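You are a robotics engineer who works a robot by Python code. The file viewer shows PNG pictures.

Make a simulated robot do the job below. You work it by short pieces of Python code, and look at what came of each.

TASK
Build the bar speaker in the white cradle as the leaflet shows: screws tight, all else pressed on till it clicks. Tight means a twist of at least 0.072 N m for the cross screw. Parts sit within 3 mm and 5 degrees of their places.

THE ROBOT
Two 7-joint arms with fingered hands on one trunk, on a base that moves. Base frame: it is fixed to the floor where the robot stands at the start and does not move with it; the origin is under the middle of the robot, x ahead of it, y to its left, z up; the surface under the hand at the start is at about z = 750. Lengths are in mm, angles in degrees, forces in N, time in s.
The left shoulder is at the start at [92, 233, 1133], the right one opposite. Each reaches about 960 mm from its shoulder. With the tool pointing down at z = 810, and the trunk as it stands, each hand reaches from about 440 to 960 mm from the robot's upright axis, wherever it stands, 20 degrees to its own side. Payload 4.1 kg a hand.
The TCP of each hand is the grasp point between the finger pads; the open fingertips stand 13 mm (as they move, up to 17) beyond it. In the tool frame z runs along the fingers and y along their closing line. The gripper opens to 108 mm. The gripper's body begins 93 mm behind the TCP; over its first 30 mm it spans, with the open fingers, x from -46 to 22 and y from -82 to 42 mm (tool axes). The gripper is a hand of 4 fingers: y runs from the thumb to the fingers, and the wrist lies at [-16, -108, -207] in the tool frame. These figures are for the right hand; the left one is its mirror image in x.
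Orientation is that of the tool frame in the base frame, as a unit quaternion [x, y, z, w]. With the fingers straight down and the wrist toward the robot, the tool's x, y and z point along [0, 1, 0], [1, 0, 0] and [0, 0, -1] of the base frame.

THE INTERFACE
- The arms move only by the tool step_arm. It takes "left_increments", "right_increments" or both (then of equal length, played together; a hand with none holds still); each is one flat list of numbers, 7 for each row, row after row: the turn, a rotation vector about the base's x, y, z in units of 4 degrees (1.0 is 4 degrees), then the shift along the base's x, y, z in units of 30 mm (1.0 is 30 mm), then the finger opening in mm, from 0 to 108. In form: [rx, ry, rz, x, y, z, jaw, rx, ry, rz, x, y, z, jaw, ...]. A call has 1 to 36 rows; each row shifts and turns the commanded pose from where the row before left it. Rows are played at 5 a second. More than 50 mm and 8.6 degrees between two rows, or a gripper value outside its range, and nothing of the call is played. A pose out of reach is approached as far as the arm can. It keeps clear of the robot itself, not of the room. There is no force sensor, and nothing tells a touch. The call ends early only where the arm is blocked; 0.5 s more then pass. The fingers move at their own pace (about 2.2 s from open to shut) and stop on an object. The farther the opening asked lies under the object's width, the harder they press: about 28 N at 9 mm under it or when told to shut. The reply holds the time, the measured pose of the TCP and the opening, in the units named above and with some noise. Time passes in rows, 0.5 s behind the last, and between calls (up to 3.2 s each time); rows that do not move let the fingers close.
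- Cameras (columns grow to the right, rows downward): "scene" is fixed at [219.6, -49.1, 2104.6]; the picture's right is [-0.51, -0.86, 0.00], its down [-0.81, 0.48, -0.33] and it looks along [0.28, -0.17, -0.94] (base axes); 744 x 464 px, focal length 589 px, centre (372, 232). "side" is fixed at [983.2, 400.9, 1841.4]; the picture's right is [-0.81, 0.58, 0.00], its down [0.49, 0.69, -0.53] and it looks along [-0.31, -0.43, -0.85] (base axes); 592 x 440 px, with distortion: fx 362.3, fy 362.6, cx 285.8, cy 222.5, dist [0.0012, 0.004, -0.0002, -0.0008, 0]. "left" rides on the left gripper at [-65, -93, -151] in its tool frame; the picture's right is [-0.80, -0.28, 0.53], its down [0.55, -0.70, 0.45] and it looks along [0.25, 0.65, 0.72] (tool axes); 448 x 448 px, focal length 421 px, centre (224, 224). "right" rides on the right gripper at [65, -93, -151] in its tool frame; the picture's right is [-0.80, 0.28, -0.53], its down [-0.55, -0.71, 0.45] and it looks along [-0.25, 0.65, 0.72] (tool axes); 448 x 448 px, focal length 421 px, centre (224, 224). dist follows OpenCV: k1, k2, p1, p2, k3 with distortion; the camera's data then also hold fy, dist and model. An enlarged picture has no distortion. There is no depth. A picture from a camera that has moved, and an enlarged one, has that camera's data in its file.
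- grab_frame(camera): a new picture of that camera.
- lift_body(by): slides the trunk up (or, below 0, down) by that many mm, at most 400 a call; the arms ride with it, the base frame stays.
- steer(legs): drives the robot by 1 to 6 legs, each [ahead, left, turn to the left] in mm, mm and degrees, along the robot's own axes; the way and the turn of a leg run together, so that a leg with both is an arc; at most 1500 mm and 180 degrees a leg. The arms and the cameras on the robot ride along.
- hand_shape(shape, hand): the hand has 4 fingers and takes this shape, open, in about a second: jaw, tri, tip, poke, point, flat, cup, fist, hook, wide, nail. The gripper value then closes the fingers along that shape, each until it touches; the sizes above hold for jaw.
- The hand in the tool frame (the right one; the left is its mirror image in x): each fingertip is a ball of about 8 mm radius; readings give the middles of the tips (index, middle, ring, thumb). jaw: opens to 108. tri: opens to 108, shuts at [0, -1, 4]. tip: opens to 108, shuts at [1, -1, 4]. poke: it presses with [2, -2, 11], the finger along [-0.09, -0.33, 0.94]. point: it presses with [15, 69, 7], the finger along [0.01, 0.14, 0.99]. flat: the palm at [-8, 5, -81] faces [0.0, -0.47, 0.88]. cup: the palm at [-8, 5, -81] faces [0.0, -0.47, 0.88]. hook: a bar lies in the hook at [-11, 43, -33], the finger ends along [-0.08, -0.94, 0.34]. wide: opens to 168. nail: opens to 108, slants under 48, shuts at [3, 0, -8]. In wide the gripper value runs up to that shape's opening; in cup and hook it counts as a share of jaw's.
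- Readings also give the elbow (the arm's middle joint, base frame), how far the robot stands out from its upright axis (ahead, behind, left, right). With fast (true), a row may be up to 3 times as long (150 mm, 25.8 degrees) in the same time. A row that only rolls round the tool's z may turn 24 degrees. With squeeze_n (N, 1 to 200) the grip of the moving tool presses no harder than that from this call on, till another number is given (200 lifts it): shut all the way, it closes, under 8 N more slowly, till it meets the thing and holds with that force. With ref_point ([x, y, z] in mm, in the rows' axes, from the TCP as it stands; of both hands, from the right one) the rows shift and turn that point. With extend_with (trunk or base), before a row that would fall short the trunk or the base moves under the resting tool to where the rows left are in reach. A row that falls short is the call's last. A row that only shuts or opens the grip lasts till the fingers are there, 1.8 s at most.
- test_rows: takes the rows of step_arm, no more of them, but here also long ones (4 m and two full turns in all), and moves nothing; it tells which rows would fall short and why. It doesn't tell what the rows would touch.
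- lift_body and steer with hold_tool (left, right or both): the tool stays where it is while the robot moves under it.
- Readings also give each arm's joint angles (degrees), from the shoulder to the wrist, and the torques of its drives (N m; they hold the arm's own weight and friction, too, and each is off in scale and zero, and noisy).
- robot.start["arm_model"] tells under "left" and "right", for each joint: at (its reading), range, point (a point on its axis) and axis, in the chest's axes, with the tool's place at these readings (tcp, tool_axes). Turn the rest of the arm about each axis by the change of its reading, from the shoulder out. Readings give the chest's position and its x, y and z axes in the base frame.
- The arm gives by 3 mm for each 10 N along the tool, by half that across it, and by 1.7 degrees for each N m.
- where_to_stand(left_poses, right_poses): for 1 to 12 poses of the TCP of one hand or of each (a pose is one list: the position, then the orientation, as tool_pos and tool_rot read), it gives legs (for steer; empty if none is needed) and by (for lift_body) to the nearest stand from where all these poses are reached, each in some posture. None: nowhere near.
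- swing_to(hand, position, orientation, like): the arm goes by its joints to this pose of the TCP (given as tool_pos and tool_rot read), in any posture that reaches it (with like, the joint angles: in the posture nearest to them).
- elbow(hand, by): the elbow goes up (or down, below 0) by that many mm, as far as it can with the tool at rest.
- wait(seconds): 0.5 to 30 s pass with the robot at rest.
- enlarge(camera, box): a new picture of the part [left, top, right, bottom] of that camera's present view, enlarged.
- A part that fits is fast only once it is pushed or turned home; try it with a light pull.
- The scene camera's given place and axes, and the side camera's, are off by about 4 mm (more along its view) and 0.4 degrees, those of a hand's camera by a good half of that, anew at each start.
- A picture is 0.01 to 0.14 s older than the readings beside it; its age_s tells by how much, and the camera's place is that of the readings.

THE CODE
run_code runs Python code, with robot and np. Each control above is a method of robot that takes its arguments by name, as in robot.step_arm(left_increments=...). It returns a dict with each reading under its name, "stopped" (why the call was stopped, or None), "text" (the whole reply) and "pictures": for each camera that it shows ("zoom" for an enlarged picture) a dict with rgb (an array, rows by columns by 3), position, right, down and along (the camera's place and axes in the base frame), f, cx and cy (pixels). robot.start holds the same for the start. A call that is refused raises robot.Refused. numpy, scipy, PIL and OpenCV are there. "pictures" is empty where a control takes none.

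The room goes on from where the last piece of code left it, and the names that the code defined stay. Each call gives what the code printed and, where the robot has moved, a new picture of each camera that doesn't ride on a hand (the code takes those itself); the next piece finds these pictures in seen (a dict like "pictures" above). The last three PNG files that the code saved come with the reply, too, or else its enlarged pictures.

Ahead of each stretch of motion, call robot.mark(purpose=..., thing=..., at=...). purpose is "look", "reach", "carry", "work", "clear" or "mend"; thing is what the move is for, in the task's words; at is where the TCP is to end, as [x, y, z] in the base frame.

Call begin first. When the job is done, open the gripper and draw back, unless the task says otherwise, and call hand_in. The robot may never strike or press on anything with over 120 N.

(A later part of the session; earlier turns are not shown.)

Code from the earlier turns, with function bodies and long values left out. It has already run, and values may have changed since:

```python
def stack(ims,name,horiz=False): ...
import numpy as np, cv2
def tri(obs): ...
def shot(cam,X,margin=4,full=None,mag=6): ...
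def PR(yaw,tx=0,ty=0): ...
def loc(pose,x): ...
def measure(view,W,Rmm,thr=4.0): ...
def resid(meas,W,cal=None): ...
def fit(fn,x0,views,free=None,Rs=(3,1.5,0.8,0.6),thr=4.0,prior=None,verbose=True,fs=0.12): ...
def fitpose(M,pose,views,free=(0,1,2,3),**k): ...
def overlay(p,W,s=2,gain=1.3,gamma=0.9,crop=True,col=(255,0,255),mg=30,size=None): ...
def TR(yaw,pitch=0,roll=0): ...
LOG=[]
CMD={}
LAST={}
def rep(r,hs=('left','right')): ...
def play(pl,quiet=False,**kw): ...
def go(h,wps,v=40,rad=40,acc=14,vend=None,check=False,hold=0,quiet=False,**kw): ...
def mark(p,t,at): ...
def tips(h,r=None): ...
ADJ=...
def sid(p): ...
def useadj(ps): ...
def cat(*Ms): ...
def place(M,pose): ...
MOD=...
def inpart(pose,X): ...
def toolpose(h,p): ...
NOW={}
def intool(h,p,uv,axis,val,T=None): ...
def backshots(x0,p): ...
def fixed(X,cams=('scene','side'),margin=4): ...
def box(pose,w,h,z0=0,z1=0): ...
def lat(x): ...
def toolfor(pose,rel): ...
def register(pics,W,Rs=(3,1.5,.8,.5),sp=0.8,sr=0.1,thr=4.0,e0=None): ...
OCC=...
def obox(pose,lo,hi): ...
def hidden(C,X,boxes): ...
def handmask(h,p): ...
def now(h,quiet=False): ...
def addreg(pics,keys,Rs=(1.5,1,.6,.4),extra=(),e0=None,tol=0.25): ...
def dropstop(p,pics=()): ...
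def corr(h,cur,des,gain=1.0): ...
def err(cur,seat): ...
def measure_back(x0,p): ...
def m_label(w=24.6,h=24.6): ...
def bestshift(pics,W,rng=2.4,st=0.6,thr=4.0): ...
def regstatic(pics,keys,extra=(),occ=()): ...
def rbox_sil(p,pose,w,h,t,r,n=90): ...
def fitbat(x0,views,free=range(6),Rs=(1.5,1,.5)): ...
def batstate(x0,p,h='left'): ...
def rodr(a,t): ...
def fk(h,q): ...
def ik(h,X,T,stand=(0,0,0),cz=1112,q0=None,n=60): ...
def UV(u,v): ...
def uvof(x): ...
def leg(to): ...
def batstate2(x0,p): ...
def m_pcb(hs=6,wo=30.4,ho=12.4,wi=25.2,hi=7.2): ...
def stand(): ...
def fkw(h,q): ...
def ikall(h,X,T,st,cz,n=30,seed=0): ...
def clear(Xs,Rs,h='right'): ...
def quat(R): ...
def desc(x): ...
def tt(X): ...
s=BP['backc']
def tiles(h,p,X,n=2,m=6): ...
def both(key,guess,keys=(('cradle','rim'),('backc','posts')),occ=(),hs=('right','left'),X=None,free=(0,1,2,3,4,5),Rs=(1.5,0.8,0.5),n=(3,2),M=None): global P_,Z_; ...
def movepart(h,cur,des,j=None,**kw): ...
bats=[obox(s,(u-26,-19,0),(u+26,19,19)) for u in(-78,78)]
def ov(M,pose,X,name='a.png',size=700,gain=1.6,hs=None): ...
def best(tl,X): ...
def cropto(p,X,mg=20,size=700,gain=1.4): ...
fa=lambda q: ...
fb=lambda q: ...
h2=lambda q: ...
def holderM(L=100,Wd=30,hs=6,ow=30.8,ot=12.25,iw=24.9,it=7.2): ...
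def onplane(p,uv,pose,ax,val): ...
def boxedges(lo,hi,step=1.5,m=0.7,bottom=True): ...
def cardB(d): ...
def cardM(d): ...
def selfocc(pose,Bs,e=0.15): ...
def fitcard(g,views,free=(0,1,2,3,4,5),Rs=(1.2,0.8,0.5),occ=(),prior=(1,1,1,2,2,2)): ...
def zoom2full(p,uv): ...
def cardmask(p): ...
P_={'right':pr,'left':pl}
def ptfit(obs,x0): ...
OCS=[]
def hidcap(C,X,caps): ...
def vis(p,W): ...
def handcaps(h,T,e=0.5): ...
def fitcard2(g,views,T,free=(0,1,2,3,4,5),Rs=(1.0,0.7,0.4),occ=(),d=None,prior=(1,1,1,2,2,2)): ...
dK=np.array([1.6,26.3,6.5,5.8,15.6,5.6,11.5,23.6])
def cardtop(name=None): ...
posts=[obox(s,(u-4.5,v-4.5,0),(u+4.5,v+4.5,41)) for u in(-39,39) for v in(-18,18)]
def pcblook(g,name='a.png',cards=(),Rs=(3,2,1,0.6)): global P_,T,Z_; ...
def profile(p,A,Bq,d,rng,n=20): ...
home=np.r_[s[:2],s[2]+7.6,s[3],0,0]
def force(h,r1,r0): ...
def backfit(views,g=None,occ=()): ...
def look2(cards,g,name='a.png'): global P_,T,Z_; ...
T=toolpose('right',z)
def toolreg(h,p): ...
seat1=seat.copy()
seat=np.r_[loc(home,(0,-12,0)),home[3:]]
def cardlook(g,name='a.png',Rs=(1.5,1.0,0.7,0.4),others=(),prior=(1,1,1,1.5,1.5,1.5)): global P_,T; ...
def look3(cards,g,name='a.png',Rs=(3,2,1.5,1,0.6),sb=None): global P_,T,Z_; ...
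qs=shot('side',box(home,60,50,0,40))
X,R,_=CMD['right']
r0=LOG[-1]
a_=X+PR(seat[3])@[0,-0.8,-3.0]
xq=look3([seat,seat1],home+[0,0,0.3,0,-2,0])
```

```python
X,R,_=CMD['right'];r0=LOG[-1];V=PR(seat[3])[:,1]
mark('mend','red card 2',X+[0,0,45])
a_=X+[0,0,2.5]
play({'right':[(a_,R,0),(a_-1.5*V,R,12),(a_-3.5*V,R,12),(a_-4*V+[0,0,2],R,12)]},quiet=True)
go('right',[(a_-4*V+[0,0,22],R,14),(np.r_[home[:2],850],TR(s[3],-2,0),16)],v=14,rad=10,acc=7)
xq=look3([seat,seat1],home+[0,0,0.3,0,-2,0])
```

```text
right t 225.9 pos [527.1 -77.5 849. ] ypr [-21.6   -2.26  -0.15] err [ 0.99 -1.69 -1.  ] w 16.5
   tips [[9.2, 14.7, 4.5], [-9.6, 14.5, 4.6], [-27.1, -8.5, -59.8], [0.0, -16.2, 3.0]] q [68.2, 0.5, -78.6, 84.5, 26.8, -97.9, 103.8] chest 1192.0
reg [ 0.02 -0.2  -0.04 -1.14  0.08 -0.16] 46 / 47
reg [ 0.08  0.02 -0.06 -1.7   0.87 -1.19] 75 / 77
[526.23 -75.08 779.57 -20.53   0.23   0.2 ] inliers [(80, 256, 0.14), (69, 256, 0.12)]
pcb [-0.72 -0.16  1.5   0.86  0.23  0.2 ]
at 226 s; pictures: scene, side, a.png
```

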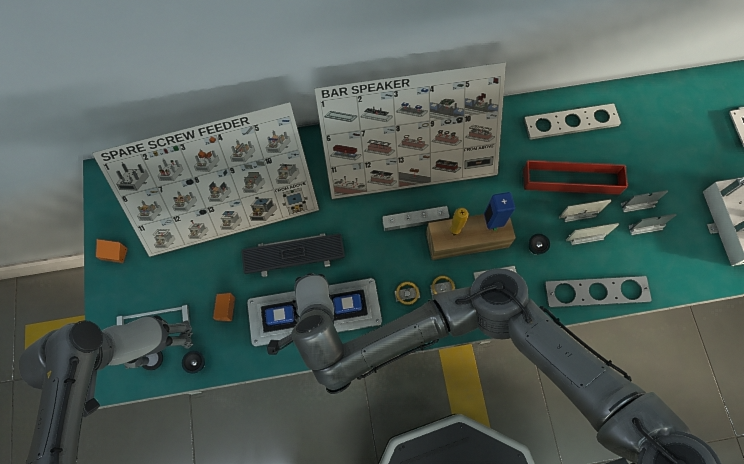

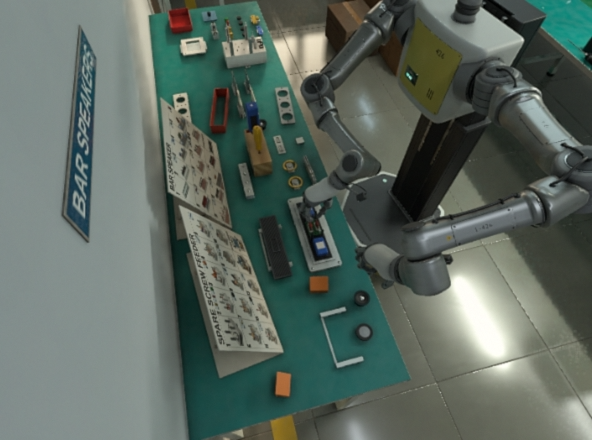

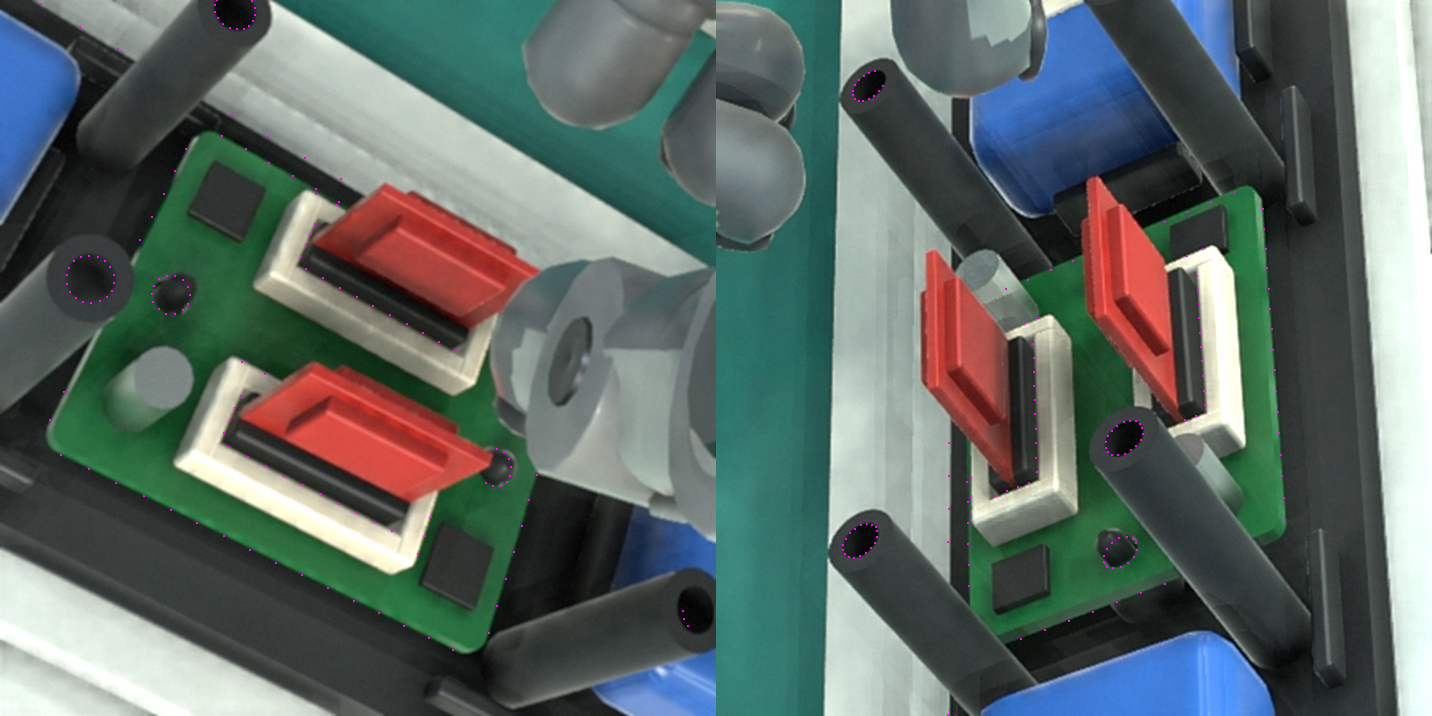

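```python
def cardsfit(xq):
    qr,ql=Z_['q'];out=[]
    gs=[np.r_[loc(xq,(0,v,0)),xq[3:]] for v in(12,-12)]
    socks=[obox(xq,(-15.4,v-6.1,0),(15.4,v+6.1,5.8)) for v in(-12,12)]
    for i in(0,1):
        best_=None
        for dz in(0,1.5):
            OCC[:]=selfocc(gs[i],cardB(dK))+socks+posts+[obox(gs[1-i],(-12,-3,0),(12,3,26.5))];OCS[:]=handcaps('right',T)
            x,ms=fit(lambda x,k:place(MOD['card'],x),gs[i]+[0,0,dz,0,0,0],[[qr],[ql]],free=range(6),Rs=(1,0.7,0.4),prior=(.4,.4,2,.5,1,.5),verbose=False)
            n=sum((np.abs(resid(m,place(MOD['card'],x)))<0.2).sum() for m in ms)
            if best_ is None or n>best_[0]:best_=(n,x)
        print('card',i+1,best_[0],inpart(xq,best_[1][:3]),best_[1][3:]-xq[3:]);out.append(best_[1])
    OCC[:]=[];OCS[:]=[];return out
kk=cardsfit(xq)
mark('work','red card 2',np.r_[home[:2],home[2]+30])
rep(robot.hand_shape(shape='tip',hand='right'),('right',));CMD['right']=(*CMD['right'][:2],108)
X,R,_=CMD['right'];off=X-NOW['right'][0]
Xn=np.r_[home[:2]+off[:2],home[2]+23.6+3+12.3+5]
play({'right':[(X+(Xn-X)*t,R,9) for t in np.linspace(0.02,0.45,9)]+[(X+(Xn-X)*t,R,9) for t in(0.6,0.75,0.9,1)]},squeeze_n=200)
xq=look3([seat,seat1],xq)
print([inpart(xq,t) for t in (np.array(LAST['right_fingertips'])@T[1].T+T[0])[[0,1,3]]]);print([inpart(xq,t) for t in tips('right')[[0,3]]])
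```

```text
card 1 240 [-0.07 12.12  1.28] [ 0.33  1.13 -0.57]
card 2 245 [  0.17 -11.78   1.74] [ 0.45  0.78 -1.46]
right t 226.8 pos [526.9 -77.5 848.9] ypr [-21.76  -2.25  -0.14] err [ 0.79 -1.69 -1.1 ] w 99.7
   tips [[0.6, 60.5, 2.4], [-10.0, -3.4, -48.7], [-27.1, -8.5, -59.8], [-6.8, -60.8, 2.1]] q [68.1, 0.5, -78.6, 84.4, 26.8, -97.8, 103.8] chest 1192.0
right t 232.5 pos [524.4 -74.3 820.7] ypr [-21.76  -2.25  -0.14] err [-0.57 -0.07 -1.27] w 9.8
   tips [[1.1, 10.9, 4.4], [-9.2, -4.4, -50.9], [-27.1, -8.2, -59.1], [-0.1, -13.5, 2.7]] q [66.1, -0.4, -80.4, 82.0, 25.0, -95.5, 104.4] chest 1192.0
reg [-0.01 -0.08  0.   -2.1  -0.71 -0.33] 37 / 37
reg [ 0.09 -0.01 -0.09 -1.58  0.61 -1.25] 61 / 63
[526.18 -75.31 779.5  -20.57   0.38  -0.1 ] inliers [(68, 256, 0.07), (75, 256, 0.14)]
pcb [-0.49 -0.11  1.43  0.82  0.38 -0.1 ]
[array([-0.28,  9.08, 37.49]), array([ 9.63, -8.28, 92.24]), array([  0.39, -15.39,  38.37])]
[array([-1.11,  9.3 , 37.17]), array([ -0.42, -15.16,  38.07])]
at 232 s; pictures: scene, side, a.png
```

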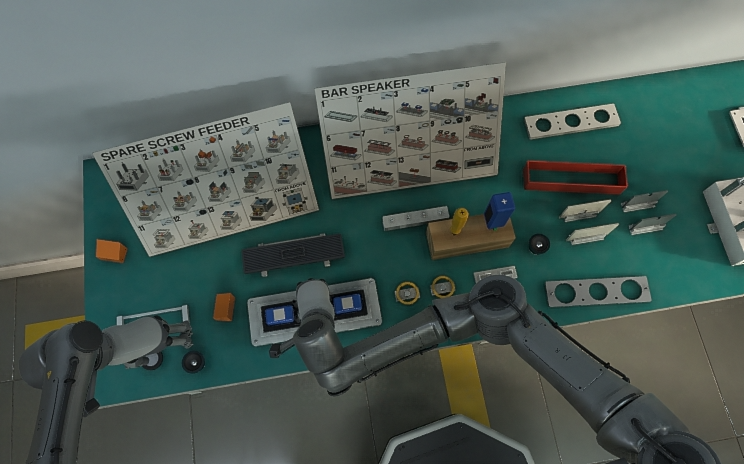

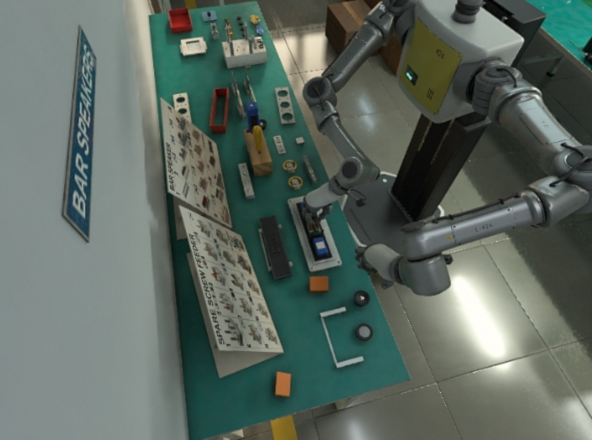

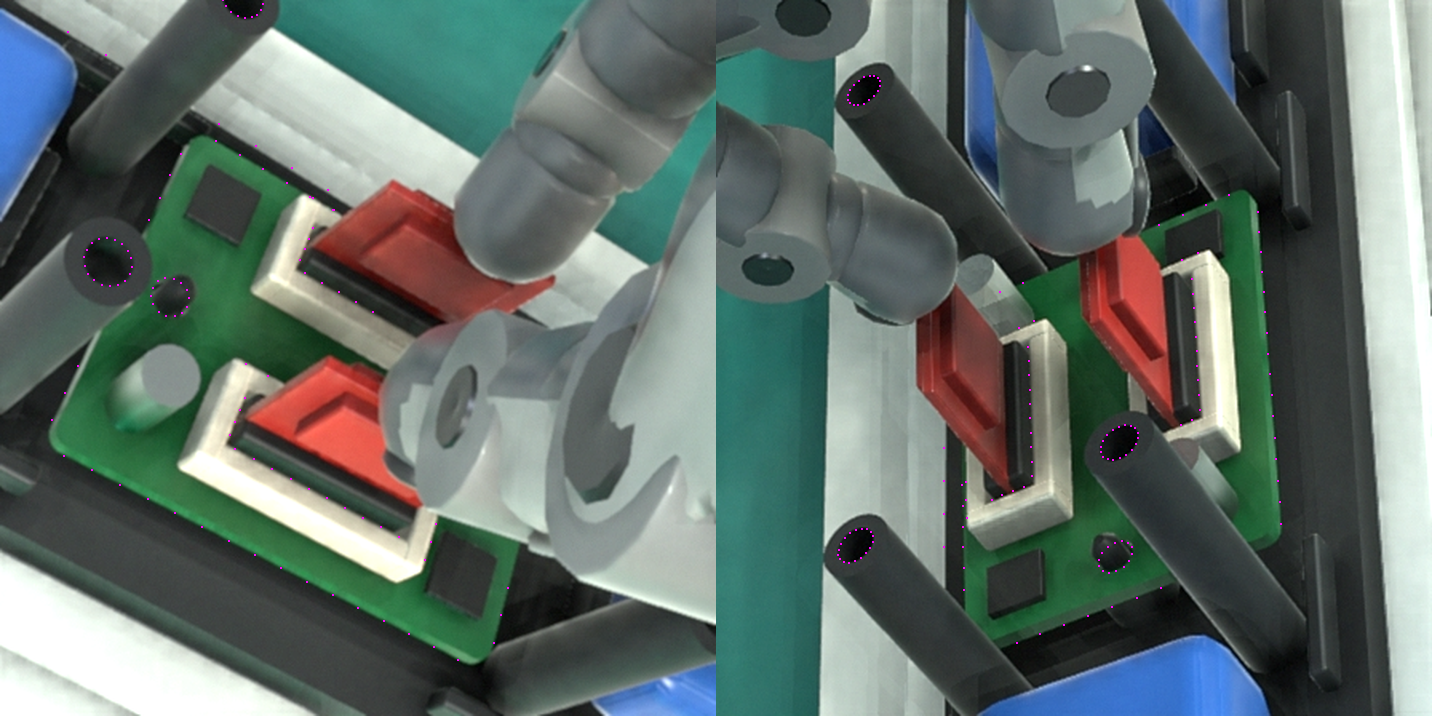

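```python
X,R,_=CMD['right'];r0=LOG[-1];Xtop=X+2.6*V+PR(s[3])[:,0]*0.3
go('right',[(Xtop+[0,0,-2],R,9),(Xtop+[0,0,-14]-0.7*V,R,9)],v=3.5,rad=1,acc=4,hold=1);print(force('right',LAST,r0))
xq=look3([seat,seat1],home,Rs=(2,1.5,1,0.6));kk=cardsfit(xq)
print([inpart(xq,t) for t in (np.array(LAST['right_fingertips'])@T[1].T+T[0])[[0,3]]])
```

```text
right t 234.1 pos [527.4 -74.1 815.6] ypr [-21.7   -2.32  -0.05] err [0.77 1.11 7.63] w 7.5
   tips [[0.7, 12.0, 5.4], [-9.2, -4.4, -50.9], [-27.1, -8.2, -59.1], [-0.2, -11.4, 2.4]] q [65.6, -0.8, -80.8, 80.5, 24.5, -94.3, 104.1] chest 1191.3
[ -4.1   4.1 -20.4]
reg [-0.01 -0.07 -0.   -1.22  0.1   0.02] 39 / 39
reg [ 0.05  0.   -0.02 -1.39  0.51 -1.1 ] 52 / 55
[526.17 -75.54 778.13 -20.63   0.69  -0.2 ] inliers [(69, 256, 0.05), (72, 256, 0.1)]
pcb [-0.27 -0.05  0.06  0.76  0.69 -0.2 ]
card 1 109 [ 0.23 12.17 -0.01] [-0.1  -0.3  -0.34]
card 2 160 [  0.11 -11.87   0.15] [ 0.81 -0.31 -0.02]
[array([-0.14, 12.27, 31.68]), array([  0.31, -11.23,  33.98])]
at 234 s; pictures: scene, side, a.png
```

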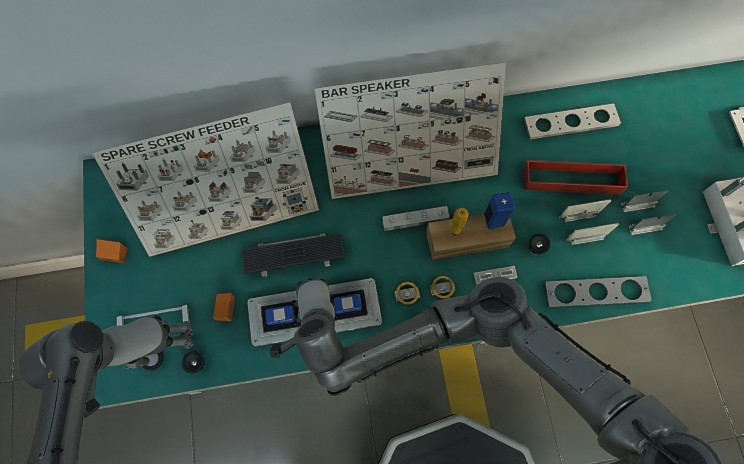

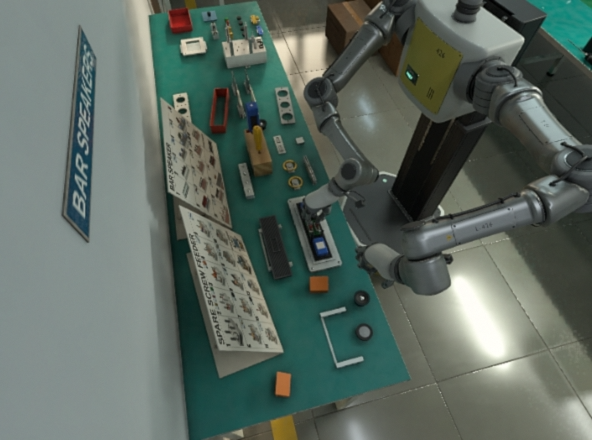

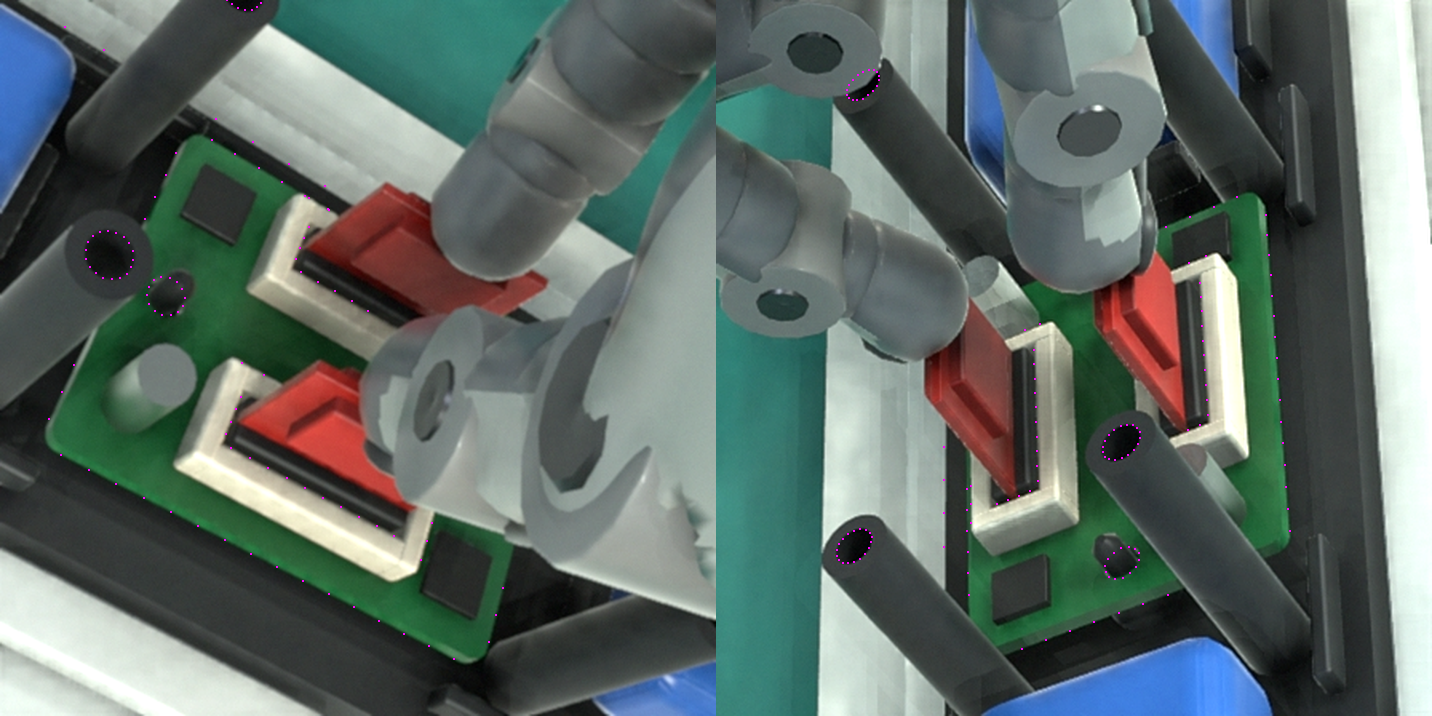

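```python
X,R,_=CMD['right']
go('right',[(X+[0,0,-6]-0.5*V,R,9)],v=2.5,acc=4,hold=1);print(force('right',LAST,r0))
xq=look3([seat,seat1],home,Rs=(2,1.5,1,0.6),name='b.png');kk=cardsfit(xq)
go('right',[(Xtop+[0,0,-1],R,9)],v=7,acc=5)
xq=look3([seat,seat1],home,Rs=(2,1.5,1,0.6));kk=cardsfit(xq)
```

```text
right t 235.0 pos [527.  -73.7 815.1] ypr [-21.76  -2.54   0.08] err [ 0.83  1.32 13.13] w 10.2
   tips [[0.7, 11.5, 3.4], [-9.2, -4.4, -50.9], [-27.1, -8.2, -59.1], [-0.2, -11.4, 2.4]] q [65.5, -0.9, -80.9, 80.2, 24.1, -94.0, 104.1] chest 1190.6
[ -5.02   4.31 -30.68]
reg [ 0.01 -0.1  -0.01 -2.13  0.24 -1.83] 40 / 40
reg [ 0.01 -0.05 -0.09 -0.35  0.8  -0.24] 44 / 50
[526.16 -75.41 778.13 -20.64   1.48  -0.16] inliers [(68, 256, 0.08), (72, 256, 0.12)]
pcb [-0.38 -0.1   0.07  0.75  1.48 -0.16]
card 1 146 [ 0.13 12.05  0.41] [-0.17 -0.01 -0.7 ]
card 2 176 [  0.18 -12.07   0.68] [ 0.28 -0.08 -0.97]
right t 236.3 pos [528.7 -75.9 820.8] ypr [-21.86  -2.16  -0.08] err [ 1.42 -0.44 -0.17] w 7.4
   tips [[0.6, 12.2, 5.2], [-9.2, -4.4, -50.9], [-27.1, -8.2, -59.1], [0.3, -14.0, 4.0]] q [66.2, -0.5, -80.6, 81.4, 25.1, -94.9, 104.3] chest 1192.0
reg [-0.01 -0.05  0.   -1.75  0.18  0.8 ] 36 / 38
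reg [ 0.12 -0.01 -0.08 -1.26  0.06 -1.7 ] 61 / 63
[526.22 -75.57 777.95 -20.73   0.4   -0.32] inliers [(67, 256, 0.06), (71, 256, 0.1)]
pcb [-0.26  0.02 -0.11  0.66  0.4  -0.32]
card 1 139 [ 0.33 12.54  1.05] [-0.31  1.05 -1.03]
card 2 174 [  0.02 -11.92   0.29] [ 0.96 -0.51  0.35]
at 236 s; pictures: scene, side, b.png, a.png
```

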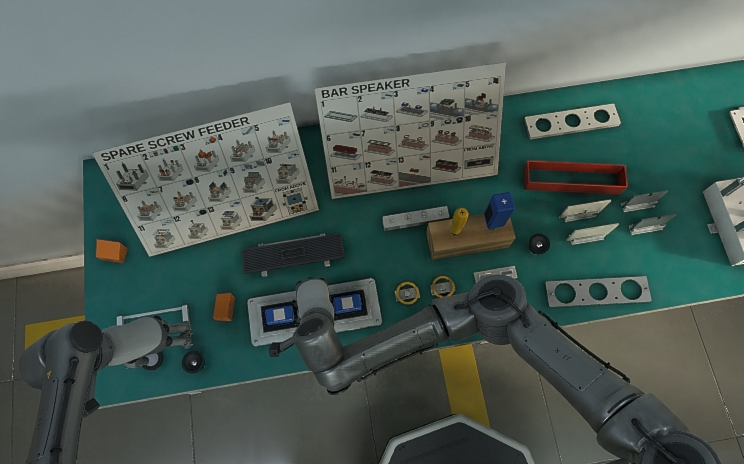

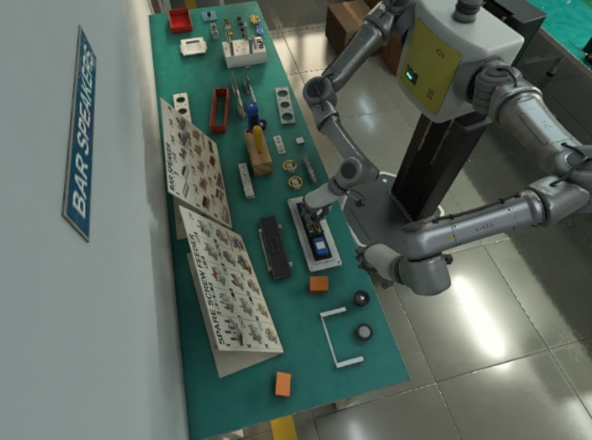

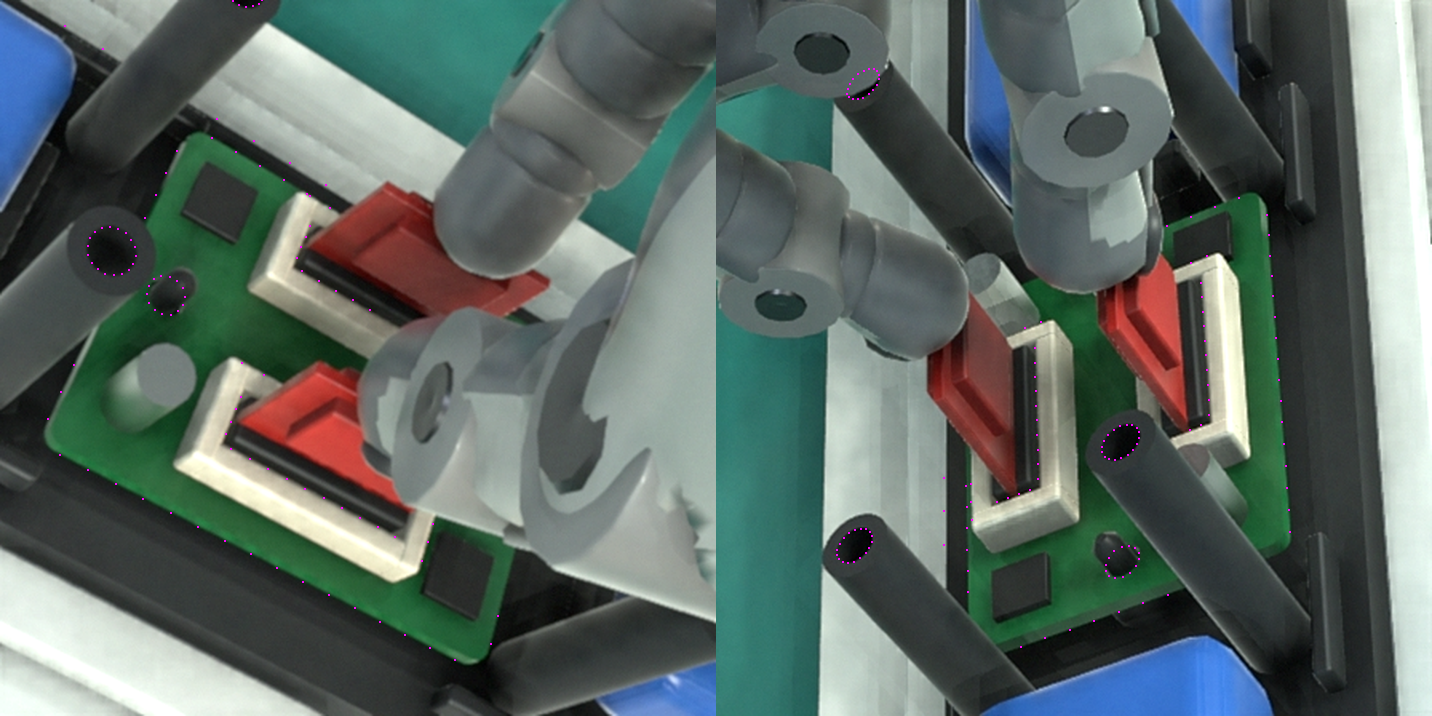

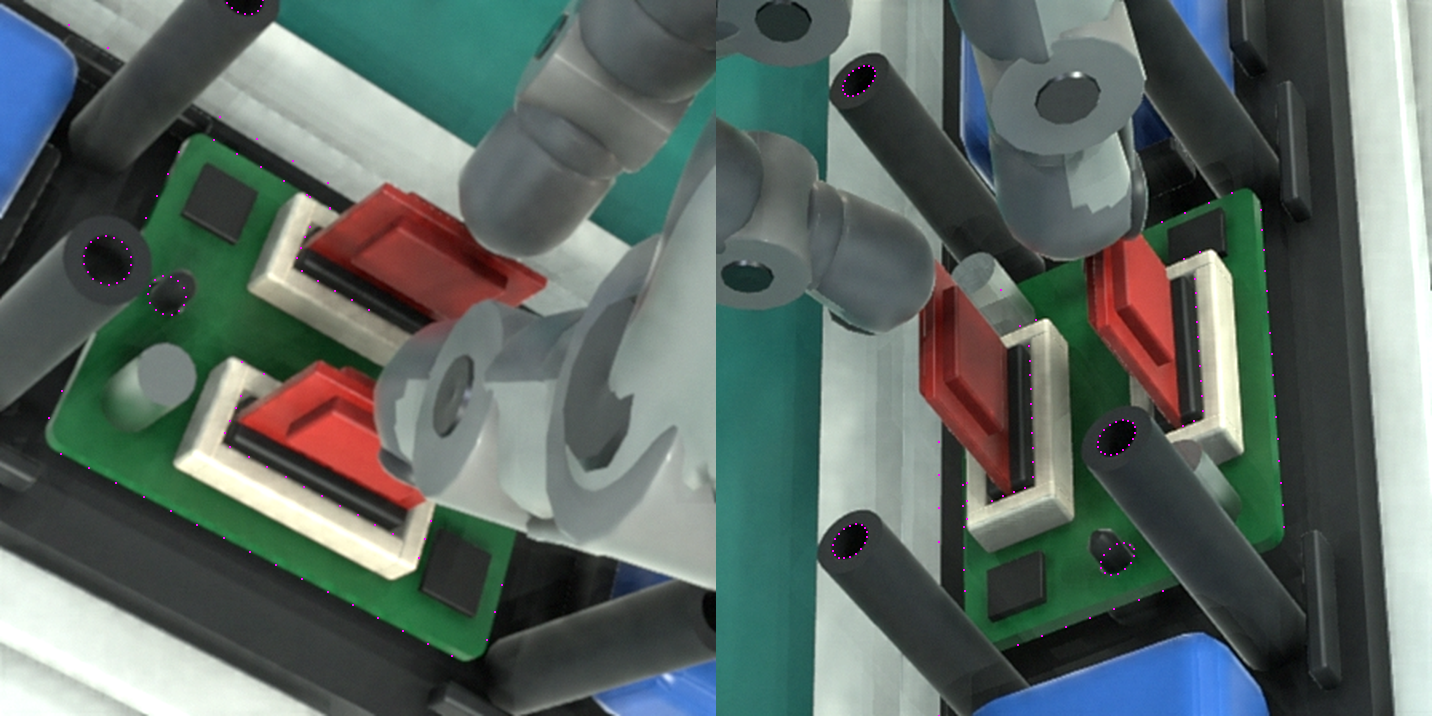

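```python
qr=shot('right',box(xq,30,34,0,27),full=P_['right']);ql=shot('left',box(xq,30,34,0,27),full=P_['left']);useadj([qr,ql])
gs=[np.r_[loc(xq,(0,v,0)),xq[3:]] for v in(12,-12)];socks=[obox(xq,(-15.4,v-6.1,0),(15.4,v+6.1,5.8)) for v in(-12,12)]
Ws={}
for i in(0,1):
    OCC[:]=selfocc(gs[i],cardB(dK))+socks+posts+[obox(gs[1-i],(-12,-3,0),(12,3,26.5))];OCS[:]=handcaps('right',T)
    o=[]
    for dz in np.arange(-0.6,2.2,0.3):
        W=place(MOD['card'],gs[i]+[0,0,dz,0,0,0]);o.append([int(sum(m[4].clip(0,15).sum() for m in measure(q,W,0.2))/10) for q in(qr,ql)])
    print(i+1,o)
    W=place(MOD['card'],gs[i]+[0,0,0.2,0,0,0]);Ws[i]=[W[vis(q,W)] for q in(qr,ql)]
OCC[:]=[];OCS[:]=[]
stack([overlay(q,cat(Ws[0][j],Ws[1][j]),s=2,crop=False,gain=1.9) for j,q in enumerate((qr,ql))],'a.png',True)
```

```text
1 [[38, 64], [46, 81], [60, 118], [76, 128], [83, 124], [76, 133], [51, 135], [48, 119], [44, 104], [36, 87]]
2 [[35, 65], [45, 89], [65, 123], [87, 142], [96, 144], [95, 149], [59, 118], [57, 107], [58, 103], [55, 103]]
at 236 s; pictures: a.png
```

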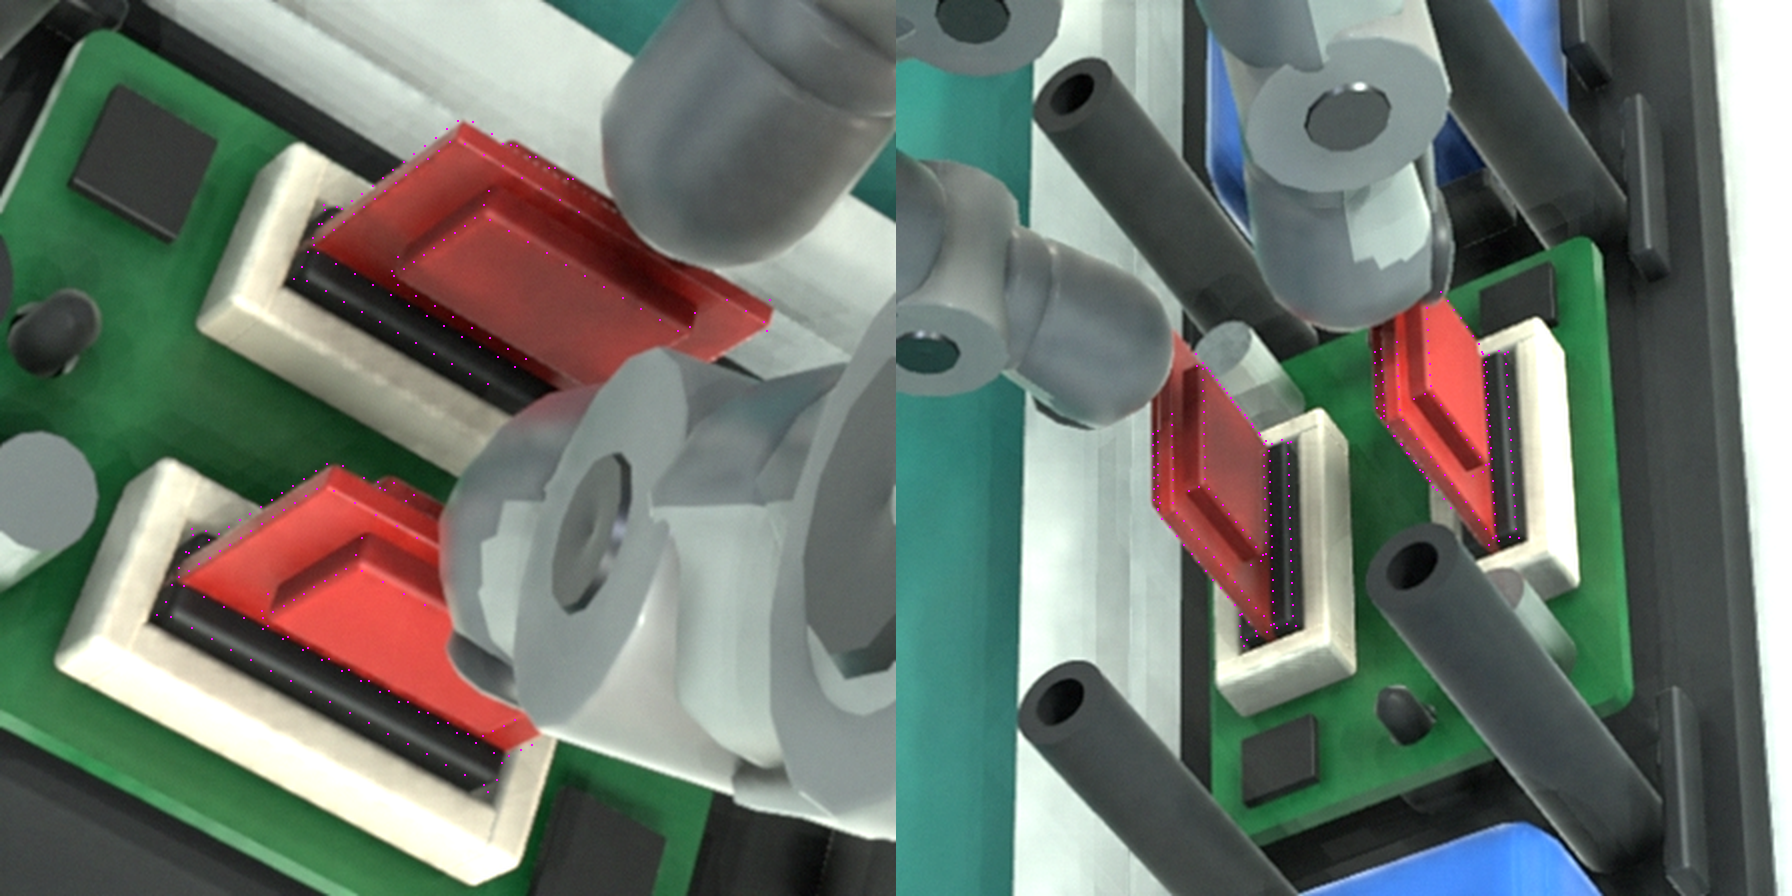

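```python
T=toolreg('right',qr)
X_,e_=tri([(ql,h2((30,352))),(Z_['q'][0],np.array((548,42))/1.6)]);dip=(X_-T[0])@T[1];print(dip,e_)
X_,e_=tri([(ql,h2((452,117))),(qr,h2((591,533)))]);ip=(X_-T[0])@T[1];print(ip,e_)
X_,e_=tri([(ql,h2((1445-896,265))),(qr,h2((478,675)))]);print('thumb nail',(X_-T[0])@T[1],e_)
print(LAST['right_fingertips'])
def clr(tipv,tipz,dv,dz,r0_,r1_,corner):
    ts=np.linspace(0,1,30);P=np.c_[tipv+dv*ts,tipz+dz*ts];r=r0_+(r1_-r0_)*ts**3
    return (np.linalg.norm(P-corner,axis=1)-r).min()
ti=np.array(LAST['right_fingertips'][0]);tt_=np.array(LAST['right_fingertips'][3])
for pitch in(8,4,0,-4,-8,-12):
    a=np.radians(pitch);rot=lambda d:(d[1]*np.cos(a)-d[2]*np.sin(a),-(d[2]*np.cos(a)+d[1]*np.sin(a)))
    print(pitch,'index in gap',[round(clr(-12+2.8+g_,20,*rot(dip-ti+[0,0.5,0.5]),8,9.5,(9.2,23.6)),1) for g_ in(6.5,10)],'thumb in gap',[round(clr(12-2.8-g_,19,*rot(ip-tt_),8.7,10.5,(-9.2,23.6)),1) for g_ in(7,10.5)])
```

```text
[  9.66  21.65 -10.01] [0.37 0.37]
[  9.76 -24.84 -17.73] [0.05 0.05]
thumb nail [  1.75 -21.41   9.58] [0.07 0.07]
[[0.6, 12.2, 5.2], [-9.2, -4.4, -50.9], [-27.1, -8.2, -59.1], [0.3, -14.0, 4.0]]
8 index in gap [np.float64(-1.9), np.float64(-4.3)] thumb in gap [np.float64(0.6), np.float64(-2.7)]
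4 index in gap [np.float64(-1.2), np.float64(-3.7)] thumb in gap [np.float64(-0.0), np.float64(-3.2)]
0 index in gap [np.float64(-0.4), np.float64(-3.2)] thumb in gap [np.float64(-0.7), np.float64(-3.7)]
-4 index in gap [np.float64(0.3), np.float64(-2.6)] thumb in gap [np.float64(-1.3), np.float64(-4.3)]
-8 index in gap [np.float64(0.9), np.float64(-2.1)] thumb in gap [np.float64(-2.0), np.float64(-4.9)]
-12 index in gap [np.float64(1.5), np.float64(-1.6)] thumb in gap [np.float64(-2.8), np.float64(-5.5)]
at 236 s; pictures: none, as the robot has not moved
```

```python
X,R,_=CMD['right'];tpw=np.array(LAST['right_fingertips'])@T[1].T+T[0];mid=inpart(xq,(tpw[0]+tpw[3])/2);print(mid)
Xn=X+PR(s[3])@(np.array([0,0,17])-mid)
mark('work','red cards',Xn)
play({'right':[(X,R,22),(X,R,40),(X,R,40)]},quiet=True)
go('right',[(Xn,R,40)],v=8,acc=6)
xq=look3([seat,seat1],home,Rs=(2,1.5,1,0.6));print([inpart(xq,t) for t in (np.array(LAST['right_fingertips'])@T[1].T+T[0])[[0,3]]])
```

```text
[-0.22 -0.48 37.78]
right t 239.1 pos [526.6 -75.5 799.8] ypr [-21.85  -2.19  -0.24] err [-1.05  0.35 -0.38] w 38.6
   tips [[0.3, 26.9, 5.2], [-9.2, -4.4, -50.9], [-27.1, -8.2, -59.1], [-1.7, -28.0, 2.4]] q [64.8, -1.0, -82.0, 79.3, 23.9, -92.9, 104.6] chest 1192.1
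reg [ 0.01 -0.11 -0.01 -2.03  0.01  0.13] 39 / 40
reg [ 0.1  -0.05 -0.09 -1.28  0.78 -1.19] 42 / 42
[526.27 -75.36 777.92 -20.79   0.44   0.18] inliers [(47, 256, 0.08), (54, 256, 0.08)]
pcb [-0.48 -0.01 -0.15  0.59  0.44  0.18]
[array([ 0.94, 27.59, 17.49]), array([  1.98, -27.4 ,  18.55])]
at 239 s; pictures: scene, side, a.png
```

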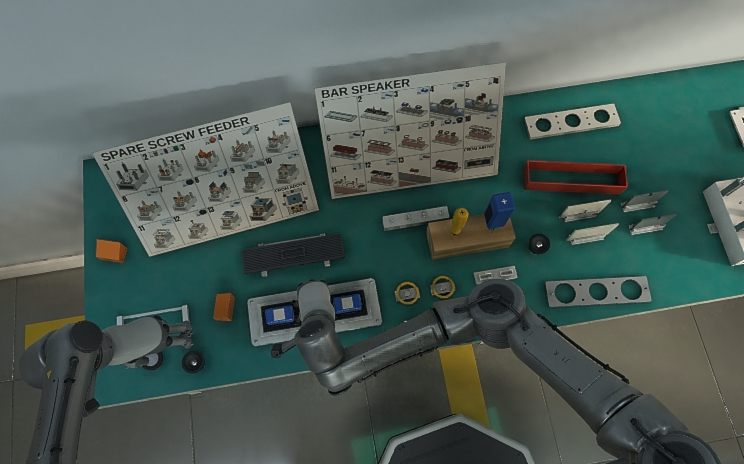

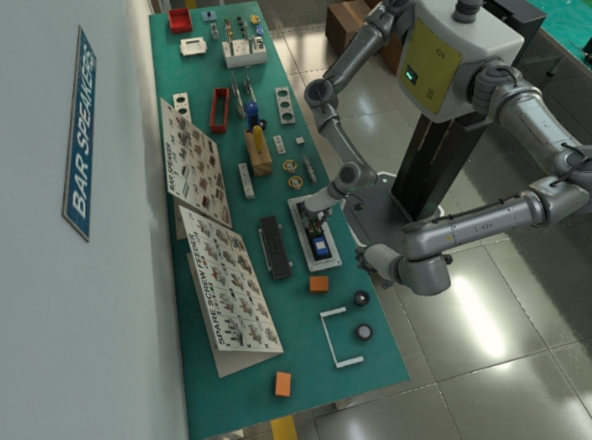

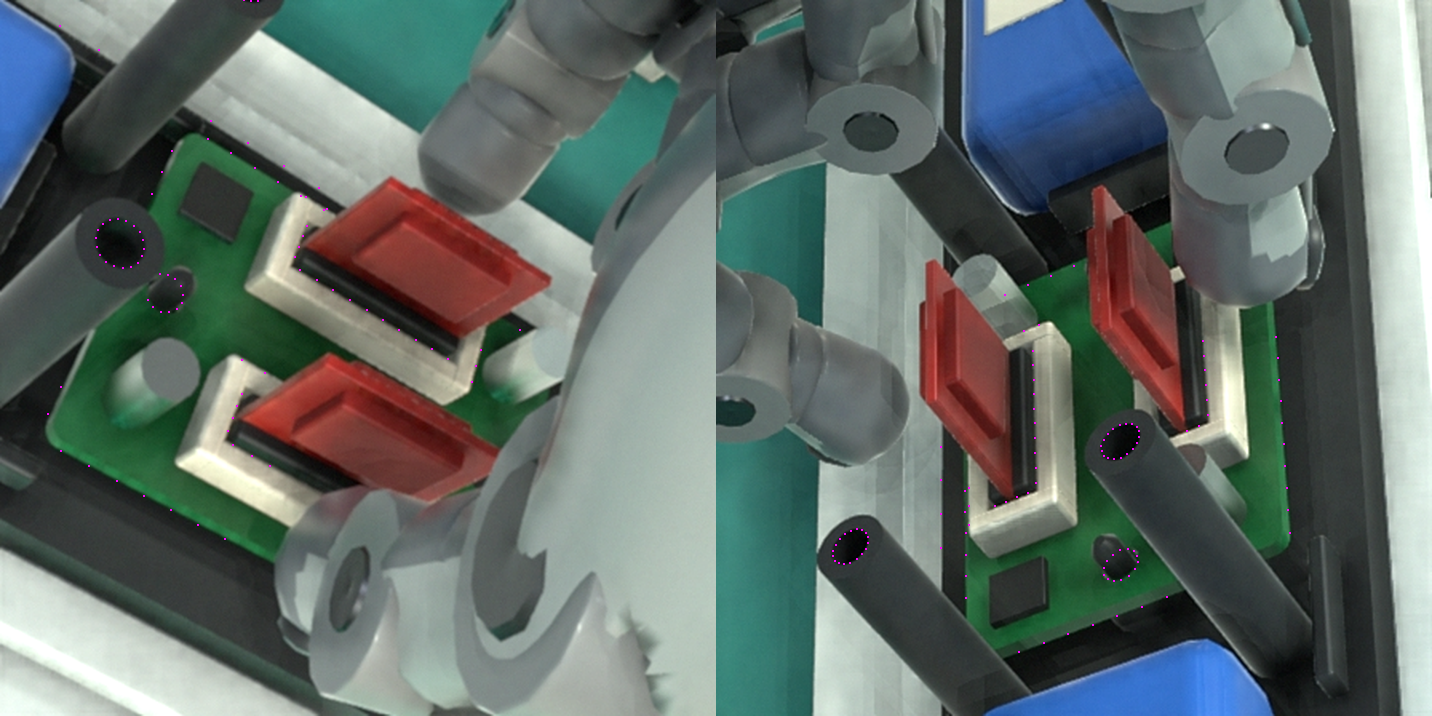

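```python
X,R,_=CMD['right'];X=X+PR(s[3])@[-0.8,0,-0.8]
play({'right':[(X,R,22)]*4},squeeze_n=3);r0=LOG[-1]
go('right',[(X+[0,0,3.0],R,22)],v=2,acc=4,hold=1);print(force('right',LAST,r0))
xb,xq2=look2([seat,seat1],home+[0,0,1.5,0,0,0]);
Z_['q']=(shot('right',box(xq2,30,34,0,27),full=P_['right']),shot('left',box(xq2,30,34,0,27),full=P_['left']));useadj(Z_['q']);kk=cardsfit(xq2)
```

```text
right t 240.4 pos [528.1 -76.  798.2] ypr [-21.86  -2.16  -0.08] err [ 0.16 -0.9  -1.18] w 24.6
   tips [[0.2, 20.2, 5.0], [-9.2, -4.4, -50.9], [-26.5, -7.9, -60.8], [-1.1, -21.8, 2.7]] q [64.7, -1.2, -82.0, 79.0, 23.8, -92.7, 104.6] chest 1192.1
right t 241.5 pos [526.9 -76.2 800.8] ypr [-21.86  -2.16  -0.08] err [-1.04 -1.1  -1.58] w 22.9
   tips [[-0.9, 19.4, 4.1], [-9.2, -4.4, -50.9], [-26.5, -7.9, -60.8], [-0.8, -18.3, 2.9]] q [64.8, -1.1, -81.8, 79.2, 23.9, -92.9, 104.5] chest 1192.1
[-0.52 -0.9   1.3 ]
reg [-0.05 -0.01  0.06  0.46 -0.46  0.34] 59 / 59
reg [ 0.23  0.03  0.01 -0.17 -0.71 -1.77] 142 / 149
[525.82 -73.96 772.   -21.6    0.65  -0.33] inliers [(39, 180, 0.07), (52, 180, 0.04)]
back [-1.62 -0.95  1.53 -0.21  0.65 -0.33]
[526.55 -73.69 778.93 -20.74   1.17   1.63] inliers [(41, 256, 0.06), (58, 256, 0.08)]
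pcb on back [-0.48  0.66  6.93] [0.87 0.53 1.96]
card 1 190 [ 0.08 11.74  1.04] [-0.81 -0.02 -1.76]
card 2 35 [ -0.76 -12.96  -0.55] [ 0.21 -1.66  0.28]
at 242 s; pictures: scene, side, a.png
```

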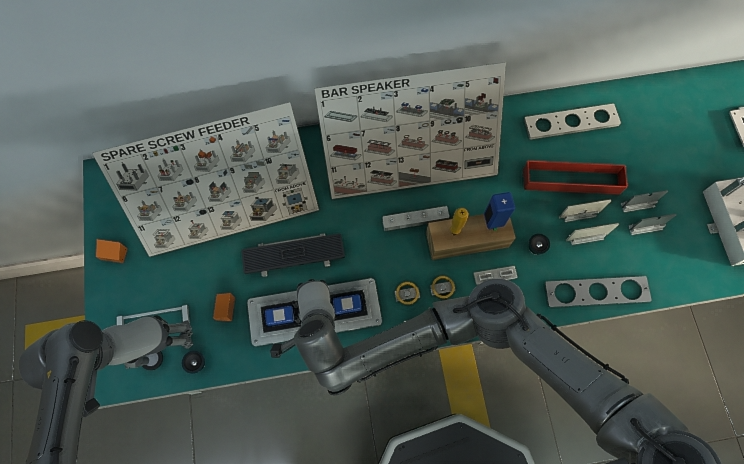

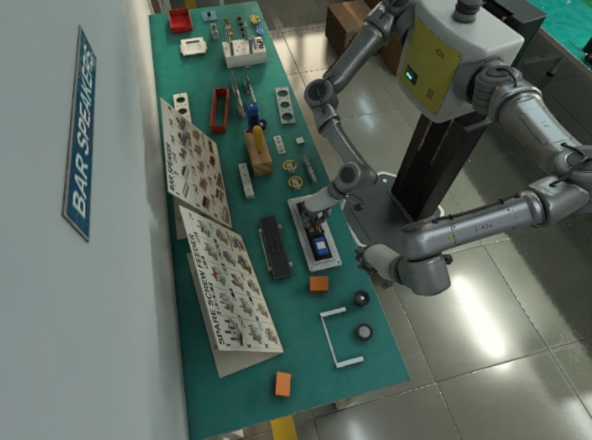

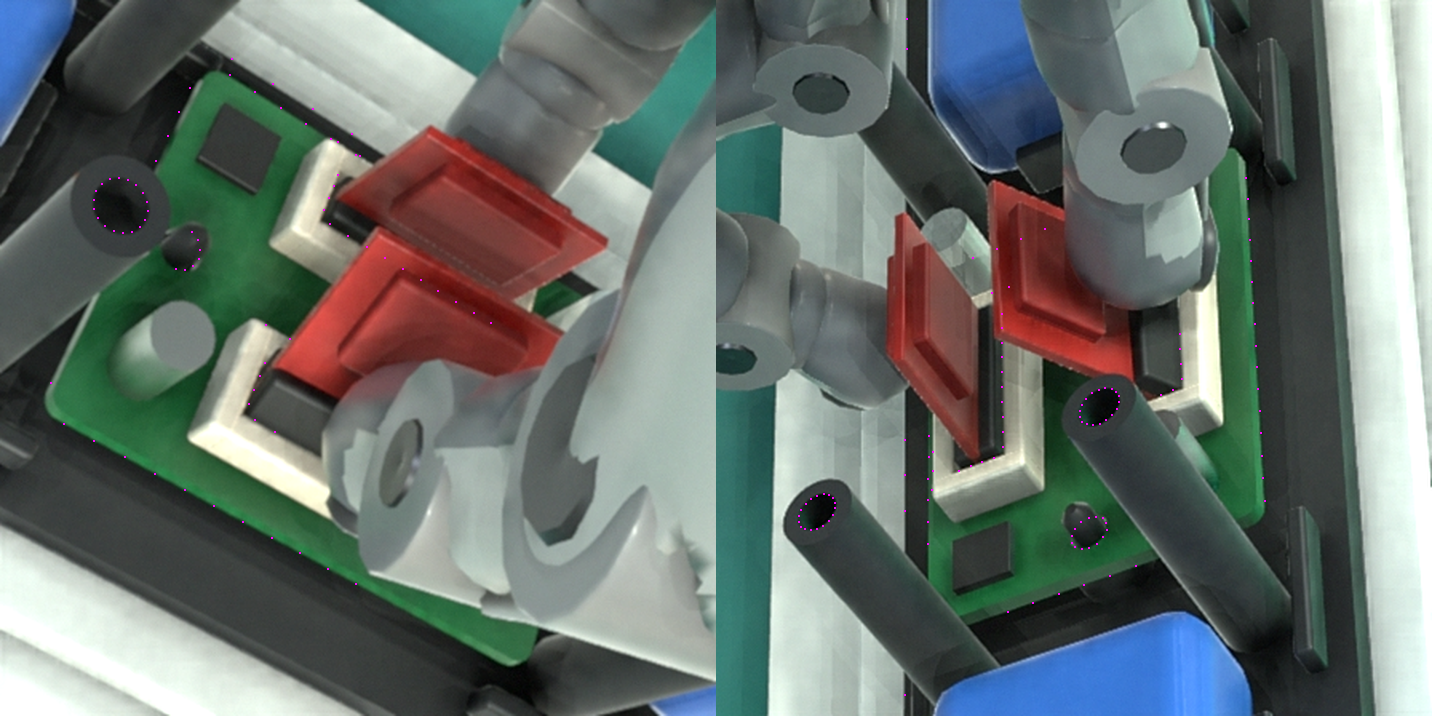

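```python
X,R,_=CMD['right'];mark('mend','red card 2',X+[0,0,22])
a_=X+[0,0,-3.0]
play({'right':[(X+[0,0,-1.5],R,22),(a_,R,27),(a_,R,31),(a_,R,36),(a_,R,38)]},quiet=True)
Rg=TR(s[3],-14,0)
Xn=loc(home,(0,-12,22+4+19))+(X-NOW['right'][0])*[1,1,0]
go('right',[(a_+[0,0,24],R,38),(Xn,Rg,14)],v=12,rad=6,acc=7,check=True)
xq=look3([seat,seat1],home,Rs=(2,1.5,1,0.6));print([inpart(xq,t) for t in (np.array(LAST['right_fingertips'])@T[1].T+T[0])[[0,3]]])
```

```text
right t 245.3 pos [516.2 -71.8 823.2] ypr [-21.7  -14.06   0.05] err [ 0.55 -0.57  0.13] w 16.0
   tips [[0.0, 15.0, 3.6], [-9.2, -4.4, -50.9], [-26.5, -7.9, -60.8], [0.0, -16.2, 3.8]] q [66.9, -1.2, -89.0, 84.2, 16.5, -99.0, 112.3] chest 1193.1
reg [ 0.    0.01  0.   -0.14 -0.85  0.33] 37 / 37
reg [ 0.08 -0.07 -0.04 -0.72 -0.21 -1.44] 45 / 47
[526.16 -75.91 778.05 -21.62   0.65  -0.28] inliers [(46, 256, 0.06), (63, 256, 0.07)]
pcb [ 0.08  0.08 -0.02 -0.23  0.65 -0.28]
[array([ 1.32,  4.45, 44.44]), array([  1.24, -25.85,  37.02])]
at 245 s; pictures: scene, side, a.png
```

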